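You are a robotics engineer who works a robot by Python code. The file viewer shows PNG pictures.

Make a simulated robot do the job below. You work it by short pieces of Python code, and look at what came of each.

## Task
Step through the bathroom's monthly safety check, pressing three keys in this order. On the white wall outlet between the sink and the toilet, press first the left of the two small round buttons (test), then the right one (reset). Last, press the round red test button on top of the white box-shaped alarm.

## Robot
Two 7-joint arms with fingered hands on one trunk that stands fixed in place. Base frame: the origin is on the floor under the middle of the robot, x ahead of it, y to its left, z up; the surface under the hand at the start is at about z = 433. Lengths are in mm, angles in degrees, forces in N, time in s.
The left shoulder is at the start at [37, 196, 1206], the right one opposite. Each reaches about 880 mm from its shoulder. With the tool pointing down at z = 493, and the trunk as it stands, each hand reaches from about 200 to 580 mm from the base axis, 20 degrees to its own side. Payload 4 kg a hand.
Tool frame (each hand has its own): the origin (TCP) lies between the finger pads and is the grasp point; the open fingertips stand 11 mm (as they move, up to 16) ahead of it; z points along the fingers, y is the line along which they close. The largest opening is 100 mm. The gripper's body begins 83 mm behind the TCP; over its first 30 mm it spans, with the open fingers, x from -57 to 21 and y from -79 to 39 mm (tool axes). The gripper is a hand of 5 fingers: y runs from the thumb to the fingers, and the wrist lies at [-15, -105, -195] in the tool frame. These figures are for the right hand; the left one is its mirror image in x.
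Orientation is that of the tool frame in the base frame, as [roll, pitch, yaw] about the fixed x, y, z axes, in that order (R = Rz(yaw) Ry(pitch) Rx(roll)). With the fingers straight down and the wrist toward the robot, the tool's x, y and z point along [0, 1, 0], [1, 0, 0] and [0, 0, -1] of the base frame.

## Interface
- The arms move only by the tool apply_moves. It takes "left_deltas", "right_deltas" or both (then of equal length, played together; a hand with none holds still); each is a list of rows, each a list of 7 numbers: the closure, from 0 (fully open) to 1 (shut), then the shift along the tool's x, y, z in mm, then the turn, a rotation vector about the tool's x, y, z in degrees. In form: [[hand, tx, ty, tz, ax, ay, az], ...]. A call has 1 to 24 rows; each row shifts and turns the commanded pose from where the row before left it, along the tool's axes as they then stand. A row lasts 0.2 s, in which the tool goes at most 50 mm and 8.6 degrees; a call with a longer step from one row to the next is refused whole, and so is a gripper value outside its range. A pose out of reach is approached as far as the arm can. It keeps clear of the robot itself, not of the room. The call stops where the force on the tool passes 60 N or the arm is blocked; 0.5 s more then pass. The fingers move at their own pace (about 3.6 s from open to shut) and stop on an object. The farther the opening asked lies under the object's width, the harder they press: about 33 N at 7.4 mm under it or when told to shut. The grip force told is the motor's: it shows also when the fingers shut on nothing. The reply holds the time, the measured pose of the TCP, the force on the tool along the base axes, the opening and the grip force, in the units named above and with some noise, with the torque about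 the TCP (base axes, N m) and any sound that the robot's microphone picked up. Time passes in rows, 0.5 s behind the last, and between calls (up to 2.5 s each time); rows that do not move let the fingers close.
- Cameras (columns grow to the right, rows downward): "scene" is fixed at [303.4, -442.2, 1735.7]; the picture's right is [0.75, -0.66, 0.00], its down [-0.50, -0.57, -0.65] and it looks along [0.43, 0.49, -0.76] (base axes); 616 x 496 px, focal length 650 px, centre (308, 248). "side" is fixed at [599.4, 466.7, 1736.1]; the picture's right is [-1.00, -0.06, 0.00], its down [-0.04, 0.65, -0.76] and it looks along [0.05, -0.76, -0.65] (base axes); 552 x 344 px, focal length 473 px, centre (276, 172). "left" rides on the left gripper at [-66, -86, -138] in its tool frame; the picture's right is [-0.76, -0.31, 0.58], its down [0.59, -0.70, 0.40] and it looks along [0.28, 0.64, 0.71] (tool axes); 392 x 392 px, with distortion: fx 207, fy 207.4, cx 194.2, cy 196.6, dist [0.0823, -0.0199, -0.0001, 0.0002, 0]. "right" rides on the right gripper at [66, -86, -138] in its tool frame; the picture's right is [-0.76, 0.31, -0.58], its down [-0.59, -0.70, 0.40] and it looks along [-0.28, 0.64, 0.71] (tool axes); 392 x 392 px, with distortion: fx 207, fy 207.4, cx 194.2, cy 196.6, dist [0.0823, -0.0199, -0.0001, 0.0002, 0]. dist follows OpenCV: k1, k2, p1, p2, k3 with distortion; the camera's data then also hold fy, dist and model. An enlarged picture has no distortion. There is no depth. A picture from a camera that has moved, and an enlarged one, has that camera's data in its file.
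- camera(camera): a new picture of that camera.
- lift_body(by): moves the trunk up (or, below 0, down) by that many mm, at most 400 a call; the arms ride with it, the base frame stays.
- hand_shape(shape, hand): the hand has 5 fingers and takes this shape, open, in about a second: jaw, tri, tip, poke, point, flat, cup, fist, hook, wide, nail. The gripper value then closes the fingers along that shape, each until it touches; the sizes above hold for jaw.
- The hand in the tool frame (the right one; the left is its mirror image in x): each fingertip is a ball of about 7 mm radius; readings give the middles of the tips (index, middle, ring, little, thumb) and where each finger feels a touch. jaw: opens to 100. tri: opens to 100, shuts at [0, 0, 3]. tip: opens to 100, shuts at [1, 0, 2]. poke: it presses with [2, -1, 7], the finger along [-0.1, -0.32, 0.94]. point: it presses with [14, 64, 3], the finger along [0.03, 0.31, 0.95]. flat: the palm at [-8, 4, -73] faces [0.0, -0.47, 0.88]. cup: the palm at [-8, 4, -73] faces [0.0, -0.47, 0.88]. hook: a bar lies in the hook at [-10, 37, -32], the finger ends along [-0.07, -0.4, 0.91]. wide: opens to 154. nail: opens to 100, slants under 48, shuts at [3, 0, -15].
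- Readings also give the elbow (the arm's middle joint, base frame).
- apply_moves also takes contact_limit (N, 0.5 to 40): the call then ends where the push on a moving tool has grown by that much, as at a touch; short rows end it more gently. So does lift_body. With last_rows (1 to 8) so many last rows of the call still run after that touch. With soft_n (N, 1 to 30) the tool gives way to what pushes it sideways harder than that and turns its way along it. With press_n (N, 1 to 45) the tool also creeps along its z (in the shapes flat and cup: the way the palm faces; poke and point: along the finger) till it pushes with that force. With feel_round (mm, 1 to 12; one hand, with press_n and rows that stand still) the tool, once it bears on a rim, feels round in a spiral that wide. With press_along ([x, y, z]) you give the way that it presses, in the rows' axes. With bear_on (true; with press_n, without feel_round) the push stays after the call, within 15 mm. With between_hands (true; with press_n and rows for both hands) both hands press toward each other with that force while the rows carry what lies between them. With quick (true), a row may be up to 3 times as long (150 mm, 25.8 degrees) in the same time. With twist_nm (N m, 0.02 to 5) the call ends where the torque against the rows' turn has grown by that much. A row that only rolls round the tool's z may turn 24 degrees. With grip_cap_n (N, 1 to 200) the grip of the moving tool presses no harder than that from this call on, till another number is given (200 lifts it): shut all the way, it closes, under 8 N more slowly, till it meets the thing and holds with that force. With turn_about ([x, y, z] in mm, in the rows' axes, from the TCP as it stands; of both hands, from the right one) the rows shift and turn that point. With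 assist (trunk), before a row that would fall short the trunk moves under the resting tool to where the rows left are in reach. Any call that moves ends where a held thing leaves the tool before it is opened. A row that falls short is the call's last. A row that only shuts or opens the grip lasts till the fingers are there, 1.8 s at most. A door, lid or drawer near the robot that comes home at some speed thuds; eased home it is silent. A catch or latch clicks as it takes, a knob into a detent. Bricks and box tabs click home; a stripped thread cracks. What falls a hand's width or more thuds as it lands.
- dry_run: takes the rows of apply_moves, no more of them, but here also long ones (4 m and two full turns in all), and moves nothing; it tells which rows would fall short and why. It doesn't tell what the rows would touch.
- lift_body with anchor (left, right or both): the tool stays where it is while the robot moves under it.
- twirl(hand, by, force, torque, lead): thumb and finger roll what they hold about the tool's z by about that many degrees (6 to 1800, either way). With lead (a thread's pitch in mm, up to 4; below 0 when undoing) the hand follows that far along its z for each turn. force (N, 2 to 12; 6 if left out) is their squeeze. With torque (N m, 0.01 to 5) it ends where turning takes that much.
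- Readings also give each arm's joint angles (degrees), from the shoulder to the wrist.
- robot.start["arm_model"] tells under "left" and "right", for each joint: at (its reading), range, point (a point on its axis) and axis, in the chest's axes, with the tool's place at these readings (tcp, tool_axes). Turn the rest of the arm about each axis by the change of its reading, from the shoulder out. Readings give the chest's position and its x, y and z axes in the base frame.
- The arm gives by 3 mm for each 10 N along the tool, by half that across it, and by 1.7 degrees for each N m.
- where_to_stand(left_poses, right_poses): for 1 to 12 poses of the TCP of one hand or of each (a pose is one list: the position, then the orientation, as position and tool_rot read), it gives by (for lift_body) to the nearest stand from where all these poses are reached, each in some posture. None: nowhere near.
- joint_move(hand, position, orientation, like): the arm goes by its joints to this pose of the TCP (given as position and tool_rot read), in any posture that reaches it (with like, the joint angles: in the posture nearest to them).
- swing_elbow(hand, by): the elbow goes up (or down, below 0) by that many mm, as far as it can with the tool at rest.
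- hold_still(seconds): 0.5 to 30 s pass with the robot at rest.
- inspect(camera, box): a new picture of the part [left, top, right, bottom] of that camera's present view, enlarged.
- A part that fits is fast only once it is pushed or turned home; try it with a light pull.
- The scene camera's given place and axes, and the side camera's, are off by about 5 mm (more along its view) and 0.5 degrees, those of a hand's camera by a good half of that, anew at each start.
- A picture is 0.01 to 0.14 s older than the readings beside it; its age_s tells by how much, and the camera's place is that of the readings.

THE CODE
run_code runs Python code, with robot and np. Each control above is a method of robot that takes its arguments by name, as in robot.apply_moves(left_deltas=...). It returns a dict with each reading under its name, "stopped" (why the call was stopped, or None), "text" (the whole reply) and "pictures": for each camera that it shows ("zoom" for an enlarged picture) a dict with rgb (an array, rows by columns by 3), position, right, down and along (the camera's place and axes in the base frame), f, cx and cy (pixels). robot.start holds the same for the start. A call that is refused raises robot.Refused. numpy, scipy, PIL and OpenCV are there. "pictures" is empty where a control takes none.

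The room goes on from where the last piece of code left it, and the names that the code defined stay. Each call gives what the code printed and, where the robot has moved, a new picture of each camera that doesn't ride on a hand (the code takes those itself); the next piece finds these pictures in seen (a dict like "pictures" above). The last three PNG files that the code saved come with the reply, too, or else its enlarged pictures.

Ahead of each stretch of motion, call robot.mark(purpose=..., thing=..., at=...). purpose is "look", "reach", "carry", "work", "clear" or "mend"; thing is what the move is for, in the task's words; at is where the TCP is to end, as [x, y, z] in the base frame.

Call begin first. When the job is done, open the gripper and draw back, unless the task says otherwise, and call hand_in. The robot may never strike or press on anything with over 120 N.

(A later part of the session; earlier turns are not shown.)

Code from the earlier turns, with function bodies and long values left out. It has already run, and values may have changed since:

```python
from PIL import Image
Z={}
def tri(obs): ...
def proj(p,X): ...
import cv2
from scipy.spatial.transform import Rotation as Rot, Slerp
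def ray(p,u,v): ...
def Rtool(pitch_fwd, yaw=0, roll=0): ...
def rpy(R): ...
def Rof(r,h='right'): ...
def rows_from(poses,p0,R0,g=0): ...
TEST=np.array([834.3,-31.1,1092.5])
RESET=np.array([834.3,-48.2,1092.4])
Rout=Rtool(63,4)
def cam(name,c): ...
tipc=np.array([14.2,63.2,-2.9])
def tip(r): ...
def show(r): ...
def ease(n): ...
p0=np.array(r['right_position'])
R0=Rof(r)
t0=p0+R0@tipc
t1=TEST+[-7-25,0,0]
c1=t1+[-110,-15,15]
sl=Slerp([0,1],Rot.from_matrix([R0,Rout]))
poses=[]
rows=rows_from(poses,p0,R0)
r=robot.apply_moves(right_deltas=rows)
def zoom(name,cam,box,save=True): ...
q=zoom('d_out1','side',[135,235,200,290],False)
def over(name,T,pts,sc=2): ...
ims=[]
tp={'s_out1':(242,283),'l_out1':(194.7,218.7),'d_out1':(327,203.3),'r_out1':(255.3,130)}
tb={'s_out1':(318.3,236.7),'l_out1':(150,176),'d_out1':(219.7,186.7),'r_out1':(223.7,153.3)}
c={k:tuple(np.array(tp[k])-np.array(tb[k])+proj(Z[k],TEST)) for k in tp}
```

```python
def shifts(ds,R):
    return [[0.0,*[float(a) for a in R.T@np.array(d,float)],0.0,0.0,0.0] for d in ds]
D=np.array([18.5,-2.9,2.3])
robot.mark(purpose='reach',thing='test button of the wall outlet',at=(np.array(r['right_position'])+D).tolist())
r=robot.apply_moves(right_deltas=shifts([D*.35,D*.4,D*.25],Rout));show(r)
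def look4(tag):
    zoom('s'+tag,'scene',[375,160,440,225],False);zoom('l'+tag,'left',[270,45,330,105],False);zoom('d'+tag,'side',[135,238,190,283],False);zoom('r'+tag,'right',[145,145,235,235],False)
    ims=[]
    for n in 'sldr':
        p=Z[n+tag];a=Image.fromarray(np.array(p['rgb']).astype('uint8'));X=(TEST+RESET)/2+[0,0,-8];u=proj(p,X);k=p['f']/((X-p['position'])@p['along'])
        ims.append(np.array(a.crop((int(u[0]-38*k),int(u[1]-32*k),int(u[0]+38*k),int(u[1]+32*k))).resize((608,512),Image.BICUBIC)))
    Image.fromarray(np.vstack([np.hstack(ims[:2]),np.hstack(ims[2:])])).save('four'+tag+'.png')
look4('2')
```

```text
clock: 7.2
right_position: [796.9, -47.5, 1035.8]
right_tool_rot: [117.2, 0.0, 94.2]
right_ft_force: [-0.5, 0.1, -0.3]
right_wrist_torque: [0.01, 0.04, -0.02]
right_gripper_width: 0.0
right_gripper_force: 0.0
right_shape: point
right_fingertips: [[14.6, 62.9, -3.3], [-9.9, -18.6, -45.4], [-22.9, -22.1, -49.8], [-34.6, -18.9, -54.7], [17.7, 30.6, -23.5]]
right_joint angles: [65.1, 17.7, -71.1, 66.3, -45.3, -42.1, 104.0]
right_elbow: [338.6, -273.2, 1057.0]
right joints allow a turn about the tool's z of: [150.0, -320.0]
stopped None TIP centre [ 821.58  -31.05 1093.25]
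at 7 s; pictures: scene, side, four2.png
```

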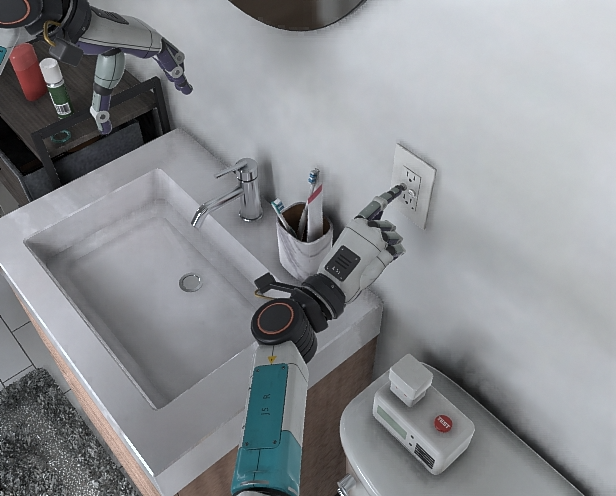

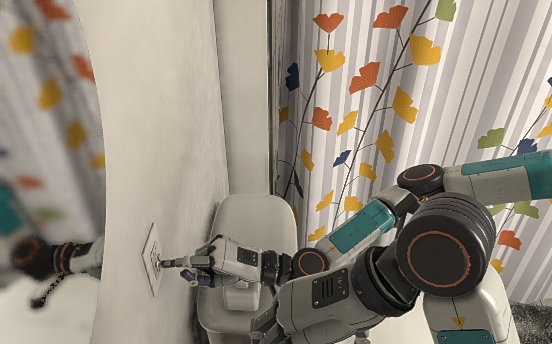

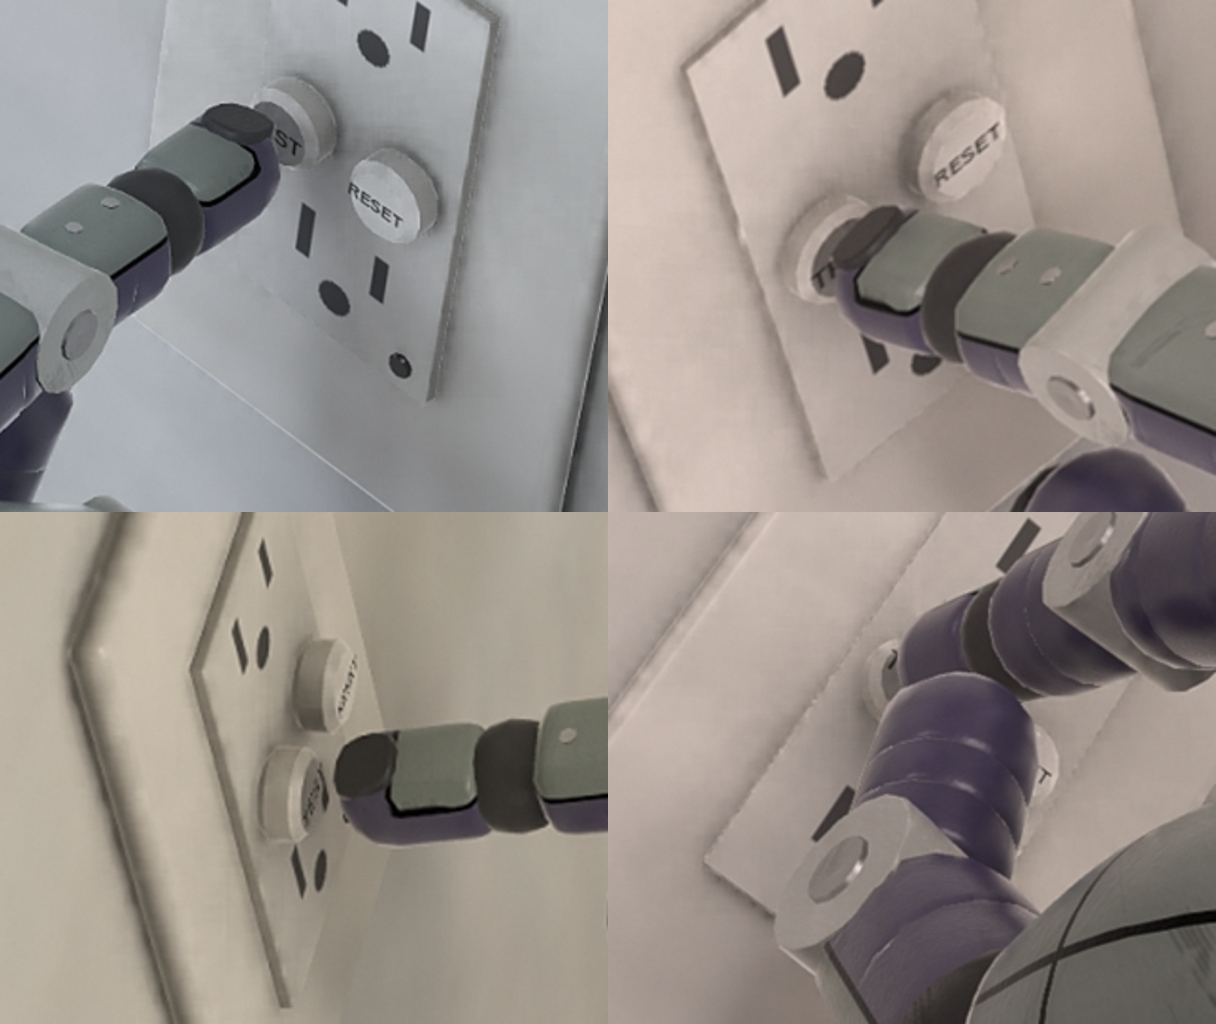

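```python
robot.mark(purpose='work',thing='test button of the wall outlet',at=(np.array(r['right_position'])+[9,0,-1.5]).tolist())
ds=[[2,0.1,-0.8],[2,0.1,-0.7]]+[[1.3,0,0]]*11
r=robot.apply_moves(right_deltas=shifts(ds,Rout),contact_limit=7);show(r)
look4('3')
```

```text
clock: 10.0
right_position: [806.5, -46.8, 1034.7]
right_tool_rot: [116.2, -0.2, 94.4]
right_ft_force: [-4.4, -0.6, 1.2]
right_wrist_torque: [0.03, -0.25, 0.06]
right_gripper_width: 0.0
right_gripper_force: 0.2
right_shape: point
right_fingertips: [[13.6, 62.2, -3.3], [-9.9, -18.6, -45.4], [-22.9, -22.1, -49.8], [-34.6, -18.9, -54.7], [17.7, 30.6, -23.5]]
right_touch: [[14.0, 65.0, 0.3], -, -, -, -]
right_joint angles: [66.0, 16.0, -72.0, 61.7, -48.9, -40.7, 108.9]
right_elbow: [341.2, -265.1, 1059.6]
right joints allow a turn about the tool's z of: [140.0, -170.0]
heard: click
stopped in row 11 (right hand): the force on the tool changed by as much as was asked; the commanded pose now lies on the row's line, as far along as the tool got
stopped stopped in row 11 (right hand): the force on the tool changed by as much as was asked; the commanded pose now lies on the row's line, as far along as the tool got TIP centre [ 829.9   -31.56 1092.01]
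at 10 s; pictures: scene, side, four3.png
```

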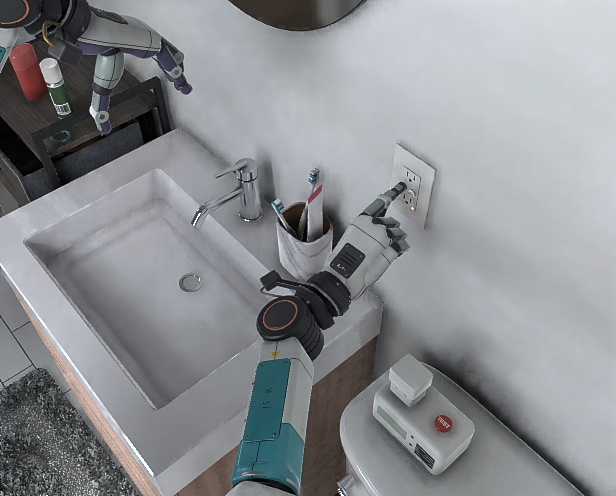

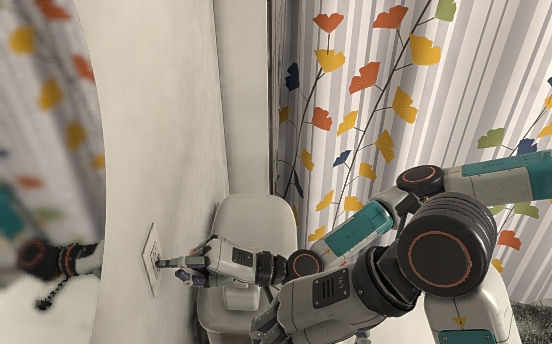

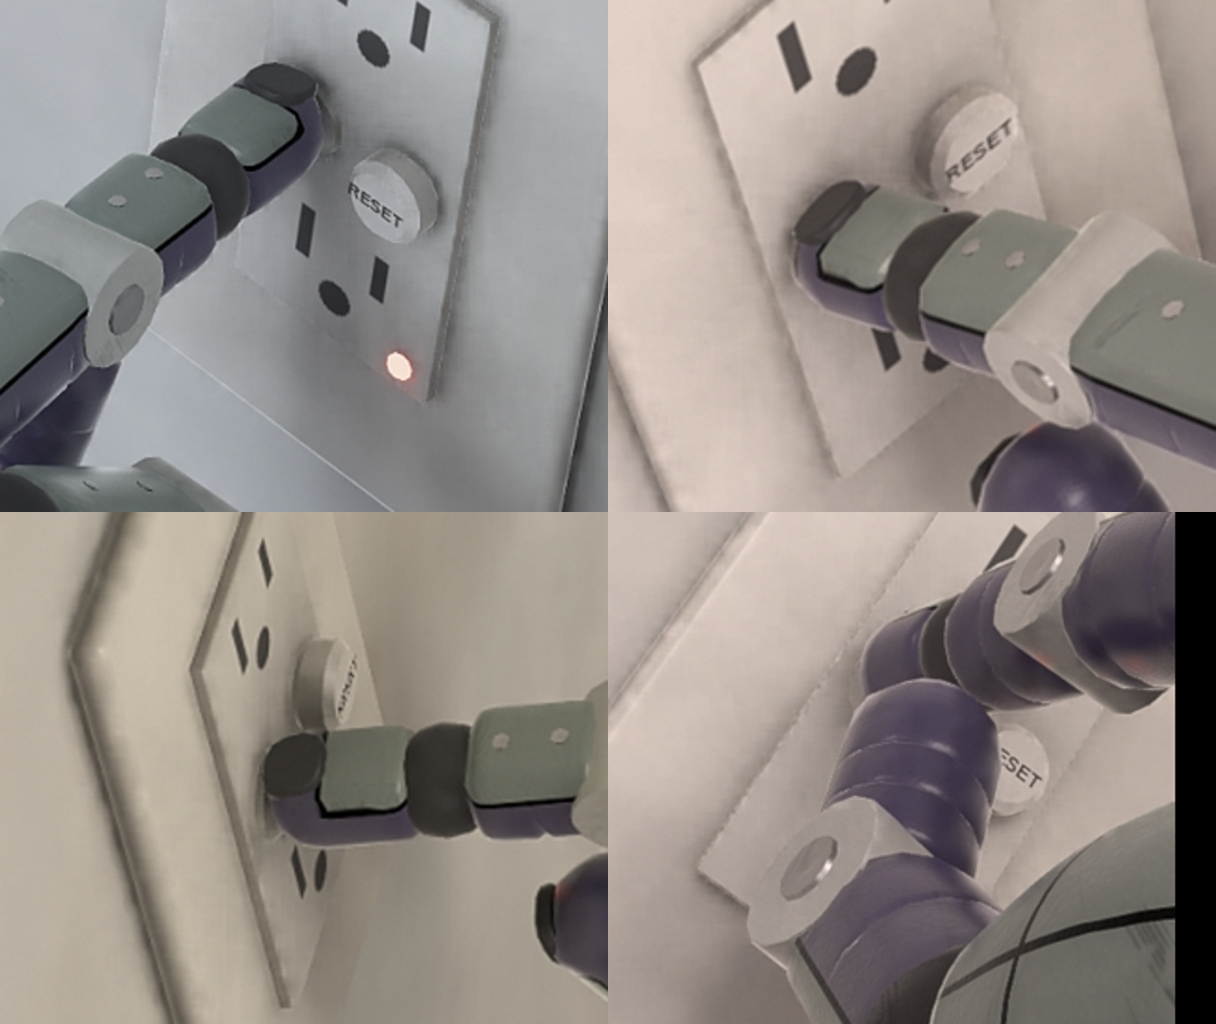

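```python
ds=[[-6,0,0],[-6,-2,0],[-2,-7,0],[1,-6,0],[2,-2.3,0]]
robot.mark(purpose='reach',thing='reset button of the wall outlet',at=(np.array(r['right_position'])+np.sum(ds,axis=0)).tolist())
r=robot.apply_moves(right_deltas=shifts(ds,Rout));show(r)
look4('4')
```

```text
clock: 11.5
right_position: [798.6, -64.8, 1033.0]
right_tool_rot: [117.1, 0.2, 94.4]
right_ft_force: [-0.3, 0.2, 0.6]
right_wrist_torque: [-0.01, -0.01, -0.02]
right_gripper_width: 0.0
right_gripper_force: 0.1
right_shape: point
right_fingertips: [[14.5, 61.2, -3.1], [-9.9, -18.6, -45.4], [-22.9, -22.1, -49.8], [-34.6, -18.9, -54.7], [17.7, 30.6, -23.5]]
right_joint angles: [64.9, 19.8, -71.2, 66.8, -46.2, -40.8, 105.7]
right_elbow: [334.5, -287.3, 1058.6]
right joints allow a turn about the tool's z of: [160.0, -320.0]
stopped None TIP centre [ 822.52  -48.22 1088.84]
at 12 s; pictures: scene, side, four4.png
```

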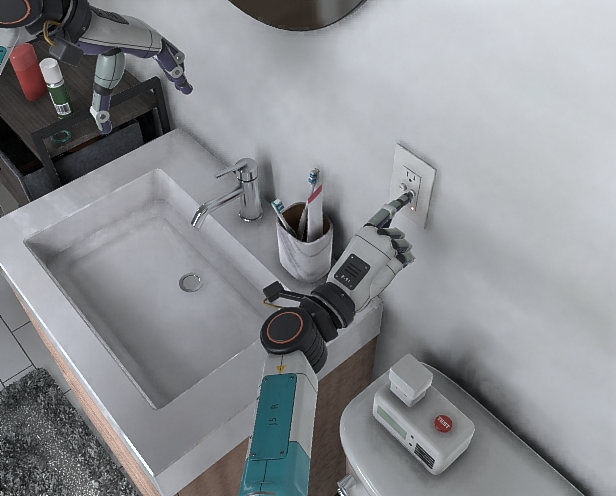

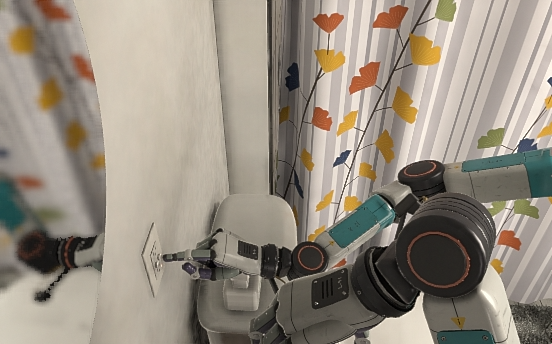

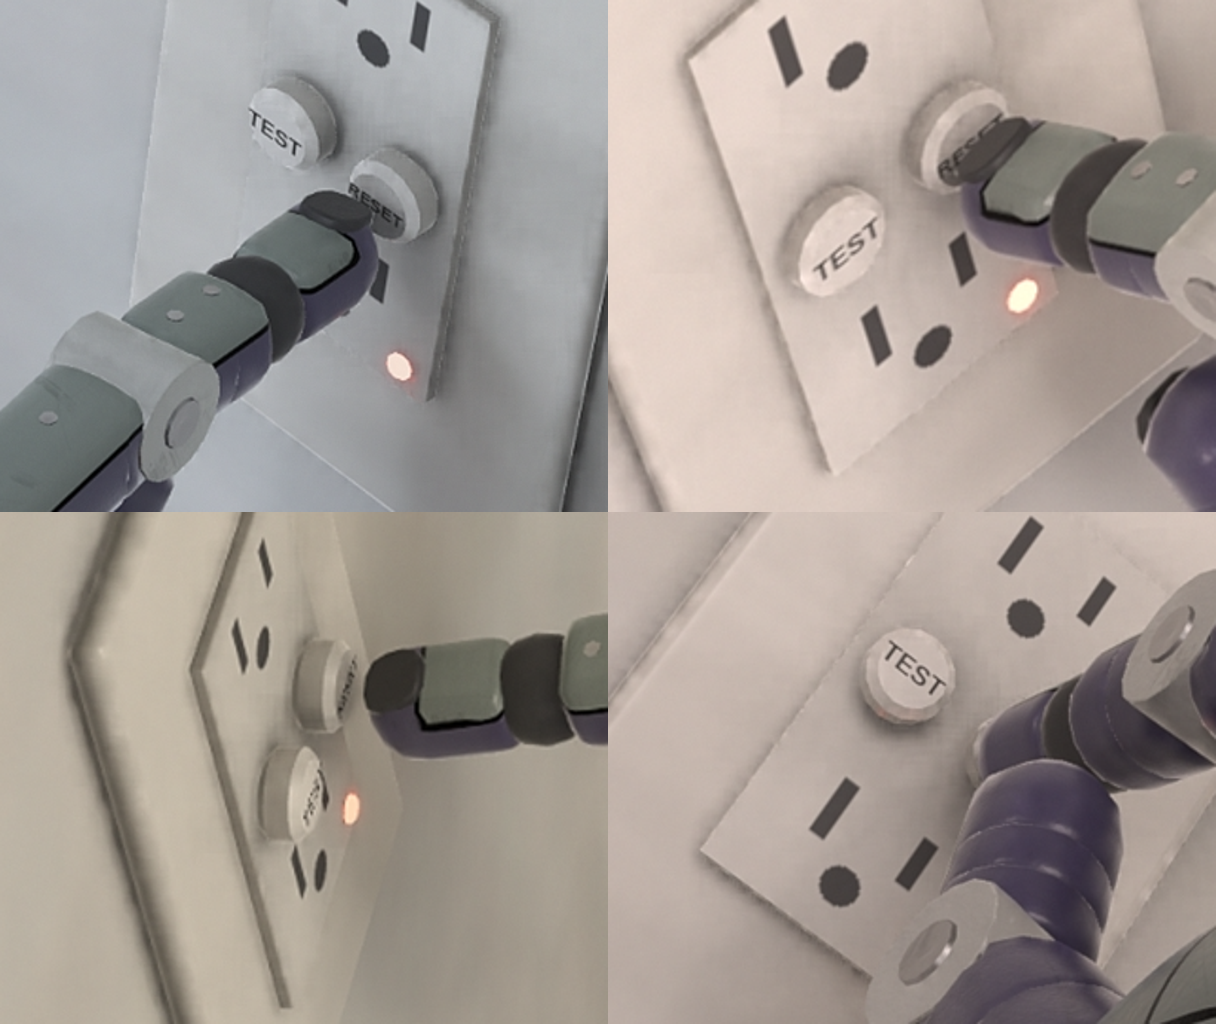

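```python
robot.mark(purpose='work',thing='reset button of the wall outlet',at=(np.array(r['right_position'])+[8,0,1.5]).tolist())
ds=[[1.8,0,0.8],[1.8,0,0.7]]+[[1.3,0,0]]*11
r=robot.apply_moves(right_deltas=shifts(ds,Rout),contact_limit=7);show(r)
look4('5')
```

```text
clock: 14.3
right_position: [807.6, -65.8, 1037.2]
right_tool_rot: [116.6, 0.2, 94.5]
right_ft_force: [-4.7, 0.1, 1.2]
right_wrist_torque: [0.01, -0.25, 0.06]
right_gripper_width: 93.3
right_gripper_force: 0.1
right_shape: point
right_fingertips: [[13.6, 62.5, -3.9], [-9.9, -18.6, -45.4], [-22.9, -22.1, -49.8], [-34.6, -18.9, -54.7], [17.7, 30.6, -23.5]]
right_touch: [[13.3, 64.9, 0.3], -, -, -, -]
right_joint angles: [65.4, 18.3, -70.6, 63.5, -48.2, -39.0, 107.5]
right_elbow: [336.7, -277.5, 1061.1]
right joints allow a turn about the tool's z of: [150.0, -320.0]
heard: click
stopped in row 12 (right hand): the force on the tool changed by as much as was asked; the commanded pose now lies on the row's line, as far along as the tool got
stopped stopped in row 12 (right hand): the force on the tool changed by as much as was asked; the commanded pose now lies on the row's line, as far along as the tool got TIP centre [ 830.94  -50.12 1094.78]
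at 14 s; pictures: scene, side, four5.png
```

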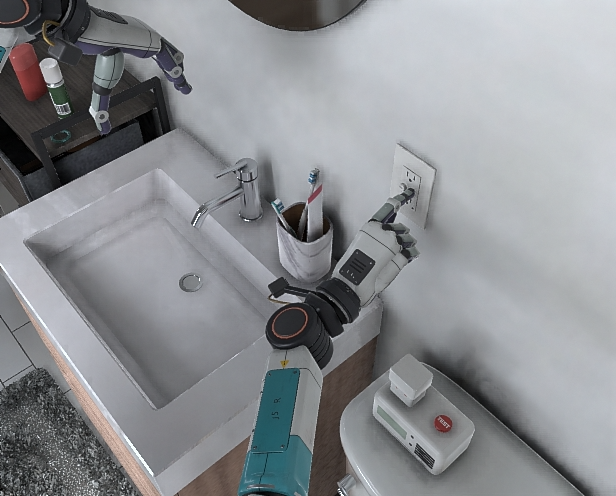

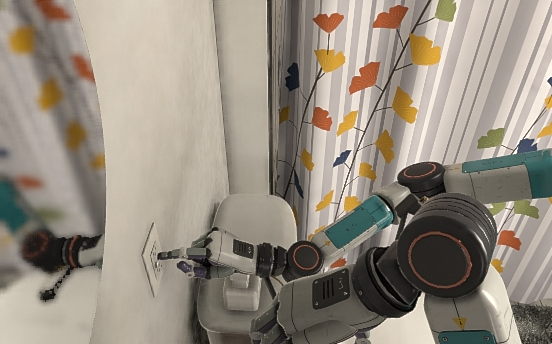

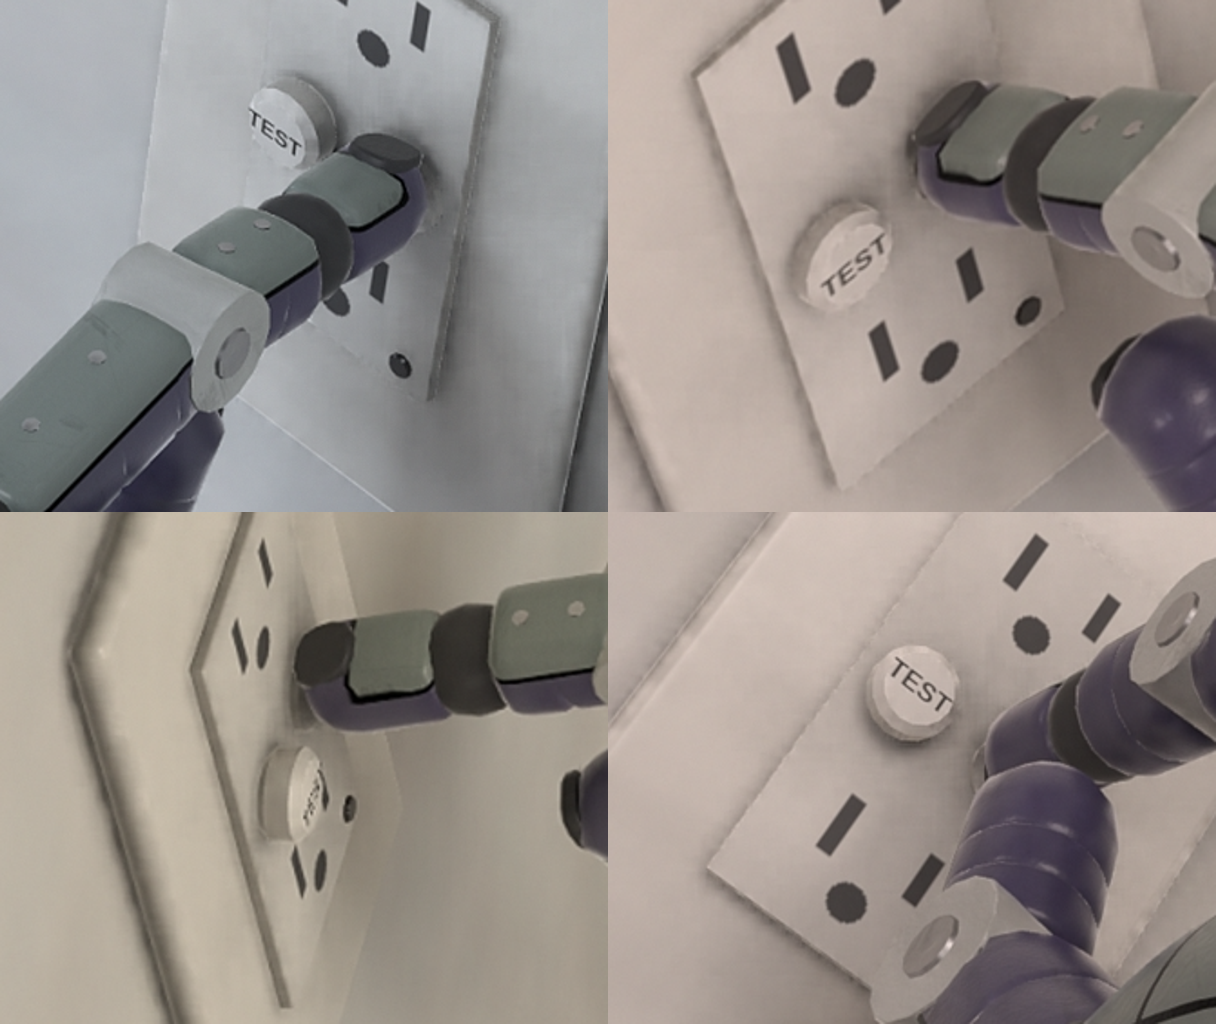

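```python
ob={'s_al':np.array((374,275))-np.array([8.6,-17.9])/Z['s_out1']['f']*Z['s_al']['f'],'r_al':(284,219),'d_al':np.array((275,84))-np.array([14.4,5.8])/Z['d_out1']['f']*Z['d_al']['f']}
print(tri(ob));RED=tri(ob)[0]
Ral=Rtool(-5,0)
p0=np.array(r['right_position'])+[2.5,0,-1];R0=Rout;t0=p0+R0@tipc
t1=RED+[0,0,7+25]
ta=t0+[-9,0,0];c1=ta+[-80,0,0];c2=t1+[0,0,140]
sl=Slerp([0,1],Rot.from_matrix([R0,Ral]))
poses=[(ta-R0@tipc,R0)];tt=[]
for s in ease(17):
    s=min(s,1);t=(1-s)**3*ta+3*s*(1-s)**2*c1+3*s*s*(1-s)*c2+s**3*t1;R=sl(min(1,3*s*s-2*s**3)).as_matrix();poses.append((t-R@tipc,R));tt.append(t)
rows=rows_from(poses,p0,R0);A=np.array(rows)
print(np.array(tt));print(np.linalg.norm(A[:,1:4],axis=1).max(),np.linalg.norm(A[:,4:],axis=1).max())
d=robot.dry_run(right_deltas=rows);print(d['text'])
if 'every row is in reach' in d['text'] and np.linalg.norm(RED-[721,-253.5,861])<12:
    robot.mark(purpose='reach',thing='red test button of the alarm',at=poses[-1][0].tolist())
    r=robot.apply_moves(right_deltas=rows);show(r)
    zoom('s_al1','scene',[395,365,495,465]);zoom('d_al1','side',[215,222,280,282]);zoom('r_al1','right',[120,140,260,280])
```

```text
(array([ 722.24, -255.1 ,  857.58]), array([0.32, 0.54, 0.69]))
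[[ 820.73  -50.13 1093.73]
 [ 810.39  -52.61 1092.91]
 [ 796.17  -60.45 1090.13]
 [ 783.42  -72.54 1085.48]
 [ 772.08  -88.06 1078.92]
 [ 762.08 -106.21 1070.44]
 [ 753.37 -126.18 1060.01]
 [ 745.89 -147.15 1047.61]
 [ 739.55 -168.33 1033.22]
 [ 734.32 -188.9  1016.82]
 [ 730.11 -208.06  998.38]
 [ 726.87 -224.99  977.88]
 [ 724.54 -238.9   955.3 ]
 [ 723.04 -248.97  930.61]
 [ 722.44 -253.51  910.7 ]
 [ 722.26 -254.92  896.75]
 [ 722.24 -255.1   889.58]]
24.936979088500408 7.025634968408284
every row is in reach
right fingertips at the last pose, as now bent (base frame): [[720.0, -255.0, 890.0], [643.0, -279.0, 938.0], [640.0, -292.0, 942.0], [644.0, -303.0, 948.0], [690.0, -251.0, 913.0]]
clock: 18.8
right_position: [658.9, -269.2, 891.1]
right_tool_rot: [-175.2, 0.1, 90.0]
right_ft_force: [-0.1, 0.3, 0.2]
right_wrist_torque: [0.0, -0.01, 0.01]
right_gripper_width: 93.3
right_gripper_force: 0.0
right_shape: point
right_fingertips: [[13.6, 62.5, -3.9], [-9.9, -18.6, -45.4], [-22.9, -22.1, -49.8], [-34.6, -18.9, -54.7], [17.7, 30.6, -23.5]]
right_joint angles: [75.9, 44.7, -81.1, 77.2, 58.8, -57.9, 38.8]
right_elbow: [288.2, -414.3, 1131.2]
right joints allow a turn about the tool's z of: [100.0, -70.0]
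stopped None TIP centre [ 721.51 -255.6   889.73]
at 19 s; pictures: scene, side, s_al1.png, d_al1.png, r_al1.png
```

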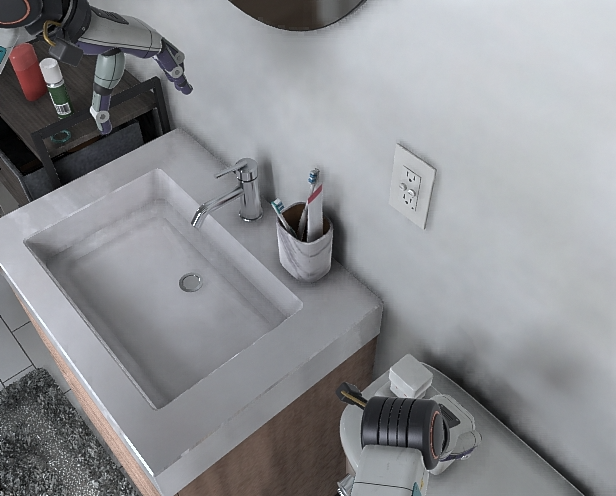

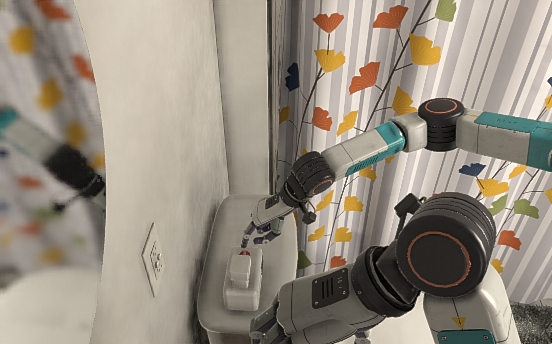

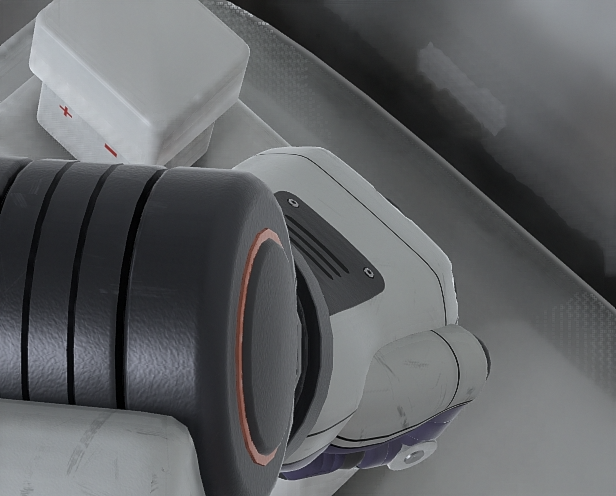

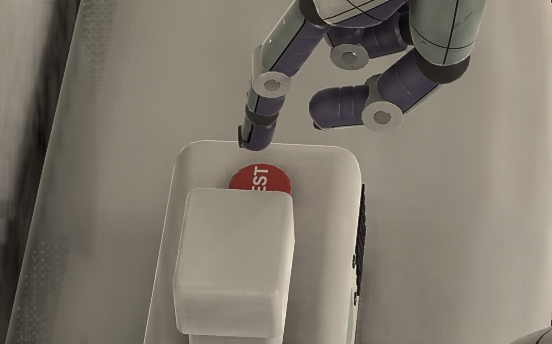

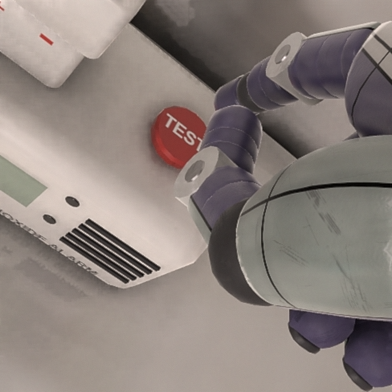

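```python
e=[]
for n,o in [('r_al1',(183,133)),('d_al1',(260,185))]:
    print(n,proj(Z[n],RED),proj(Z[n],tip(r)));e.append(np.linalg.norm(proj(Z[n],RED)-o))
if max(e)<20:
    dxy=RED-tip(r)
    ds=[[dxy[0]/4,dxy[1]/4,-5]]*4+[[0,0,-2.5]]+[[0,0,-1.3]]*13
    robot.mark(purpose='work',thing='red test button of the alarm',at=(np.array(r['right_position'])+[dxy[0],dxy[1],-29]).tolist())
    r=robot.apply_moves(right_deltas=shifts(ds,Ral),contact_limit=7);show(r)
    zoom('d_al2','side',[215,222,280,282]);zoom('r_al2','right',[110,140,250,280])
```

```text
r_al1 [184.09 128.12] [231.49  95.93]
d_al1 [248.61 182.  ] [246.92 130.02]
clock: 22.4
right_position: [657.7, -268.7, 862.3]
right_tool_rot: [-175.7, 0.1, 89.8]
right_ft_force: [-0.5, -0.7, 2.9]
right_wrist_torque: [0.04, -0.14, -0.06]
right_gripper_width: 0.2
right_gripper_force: 0.1
right_shape: point
right_fingertips: [[14.4, 63.3, -4.3], [-9.9, -18.6, -45.4], [-22.9, -22.1, -49.8], [-34.6, -18.9, -54.7], [17.7, 30.6, -23.5]]
right_touch: [[13.6, 63.3, 2.0], -, -, -, -]
right_joint angles: [73.0, 43.6, -81.2, 75.2, 56.5, -54.9, 39.5]
right_elbow: [290.1, -409.8, 1116.5]
right joints allow a turn about the tool's z of: [100.0, -70.0]
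heard: click
stopped in row 16 (right hand): the force on the tool changed by as much as was asked; the commanded pose now lies on the row's line, as far along as the tool got
stopped stopped in row 16 (right hand): the force on the tool changed by as much as was asked; the commanded pose now lies on the row's line, as far along as the tool got TIP centre [ 721.19 -254.52  861.82]
at 22 s; pictures: scene, side, d_al2.png, r_al2.png
```

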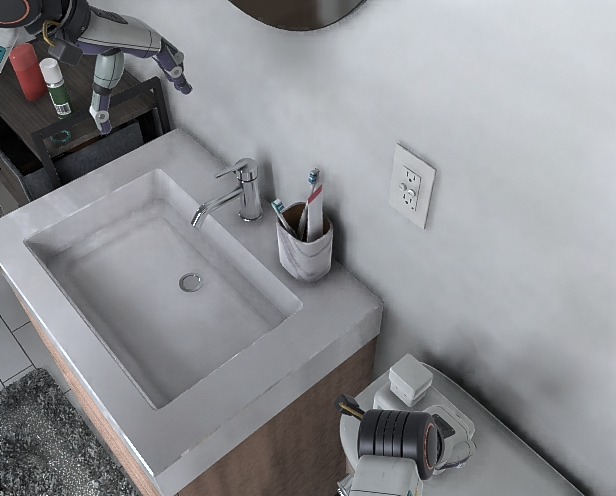

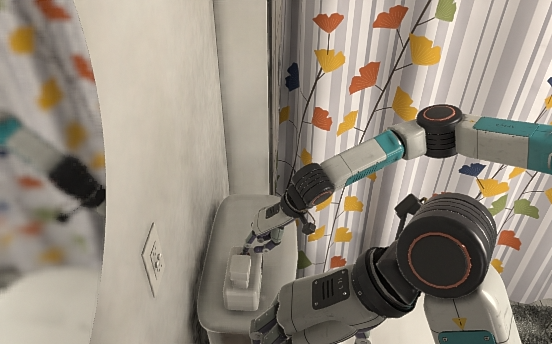

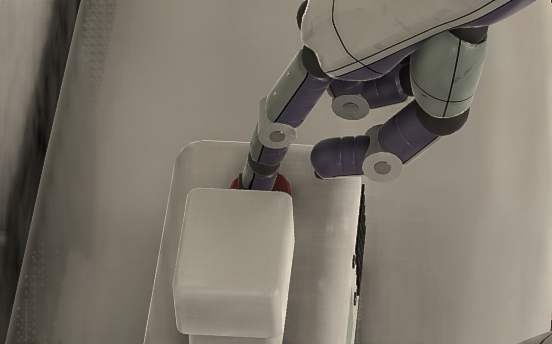

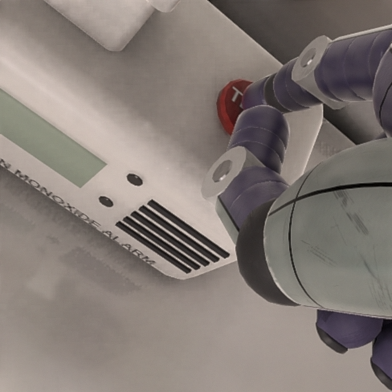

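```python
zoom('r_al3','right',[170,150,235,215]);zoom('r_al4','right',[60,90,260,290]);q=zoom('d_al3','side',[222,235,266,275]);print(q['text'])
```

```text
8.60 times; it has an f, cx and cy of its own
at 22 s; pictures: r_al3.png, r_al4.png, d_al3.png
```

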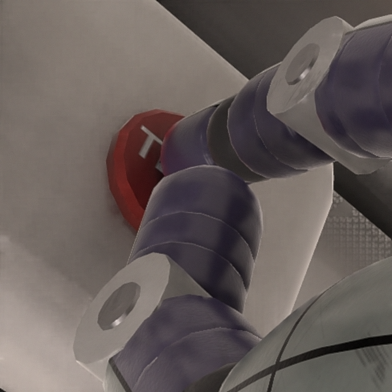

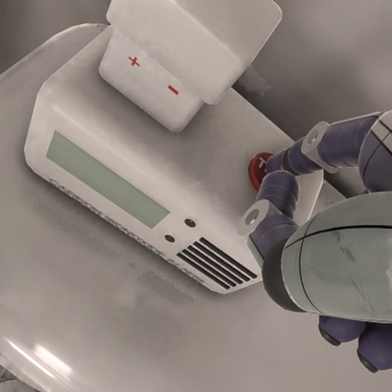

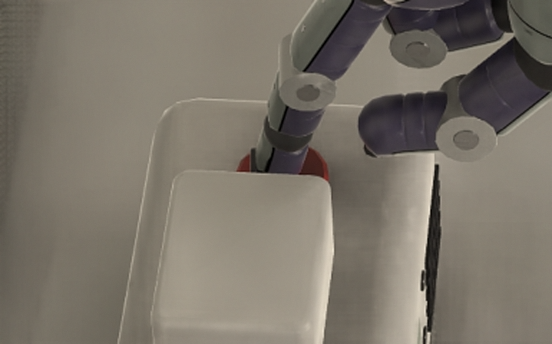

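```python
p0=np.array(r['right_position'])+[0,0,-2];p1=np.array([520,-300,1020.]);c=p0+[0,0,125]
poses=[((1-s)**2*p0+2*s*(1-s)*c+s*s*p1,Ral) for s in ease(10)]
rows=rows_from(poses,p0,Ral);print(np.linalg.norm(np.array(rows)[:,1:4],axis=1))
d=robot.dry_run(right_deltas=rows);print(d['text'])
if 'every row is in reach' in d['text']:
    robot.mark(purpose='clear',thing='red test button of the alarm',at=p1.tolist())
    r=robot.apply_moves(right_deltas=rows);show(r)
    r=robot.hand_shape(shape='jaw',hand='right');show(r)
    zoom('s_outE','scene',[362,135,462,235]);zoom('s_alE','scene',[355,345,495,485]);zoom('d_alE','side',[205,235,285,315])
```

```text
[10.94 20.91 29.5  28.25 28.23 29.45 31.75 25.87 18.39  9.57]
every row is in reach
right fingertips at the last pose, as now bent (base frame): [[584.0, -286.0, 1019.0], [506.0, -310.0, 1067.0], [503.0, -323.0, 1071.0], [507.0, -334.0, 1077.0], [553.0, -282.0, 1042.0]]
clock: 24.9
right_position: [520.8, -299.4, 1022.1]
right_tool_rot: [-175.2, 0.1, 90.3]
right_ft_force: [-0.3, -0.1, -0.3]
right_wrist_torque: [-0.06, 0.02, -0.04]
right_gripper_width: 0.2
right_gripper_force: 0.0
right_shape: point
right_fingertips: [[14.4, 63.3, -4.3], [-9.9, -18.6, -45.4], [-22.9, -22.1, -49.8], [-34.6, -18.9, -54.7], [17.7, 30.6, -23.5]]
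right_joint angles: [82.2, 67.5, -73.8, 112.9, 65.6, -74.9, 45.9]
right_elbow: [189.8, -502.5, 1186.8]
right joints allow a turn about the tool's z of: [150.0, -190.0]
stopped None TIP centre [ 584.16 -284.67 1021.06]
clock: 25.8
right_position: [520.9, -299.9, 1022.0]
right_tool_rot: [-175.0, 0.2, 90.2]
right_ft_force: [-0.3, -0.3, -0.2]
right_wrist_torque: [0.04, -0.02, -0.02]
right_gripper_width: 96.5
right_gripper_force: 0.1
right_shape: jaw
right_fingertips: [[6.3, 55.9, 0.6], [-11.0, 47.3, 3.5], [-26.9, 51.6, 2.4], [-42.4, 43.5, -15.8], [1.9, -54.4, 4.2]]
right_joint angles: [82.2, 67.5, -73.8, 112.8, 65.7, -74.9, 45.7]
right_elbow: [189.8, -502.5, 1186.8]
stopped None TIP centre [ 576.51 -293.42 1016.51]
at 26 s; pictures: scene, side, s_outE.png, s_alE.png, d_alE.png
```

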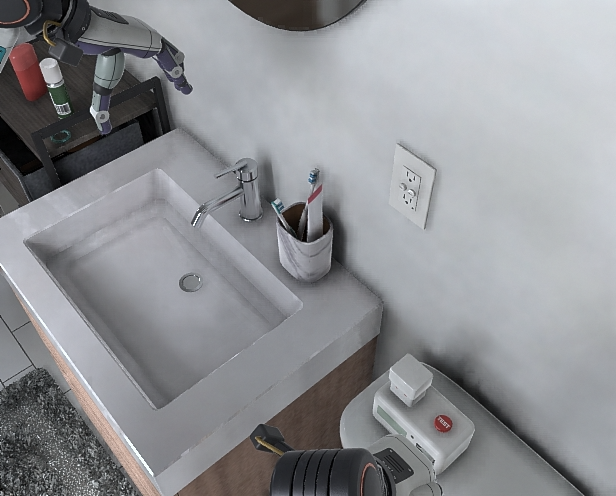

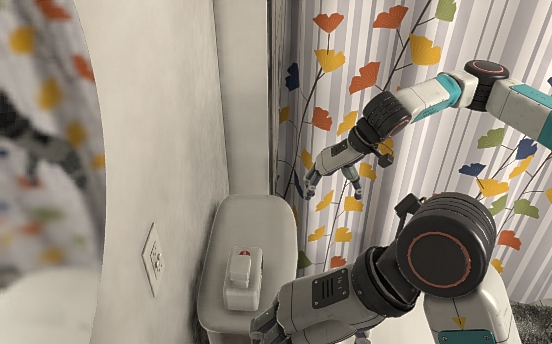

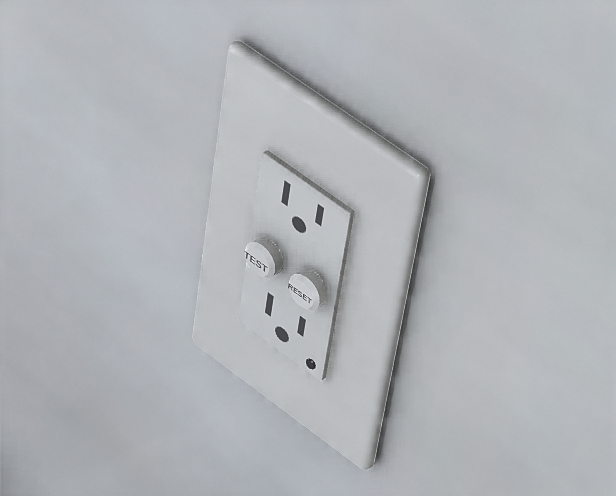

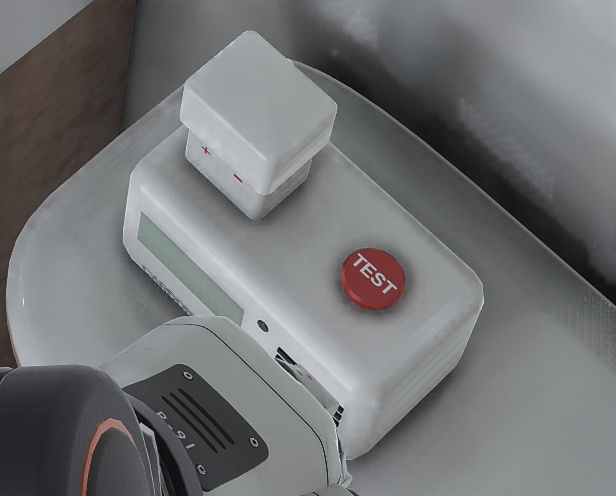

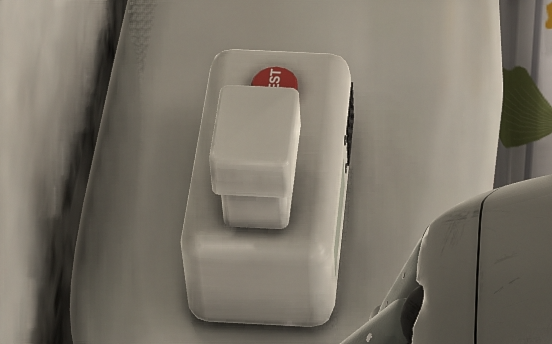

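Request:
hand_in()

```text
Handed in.
```

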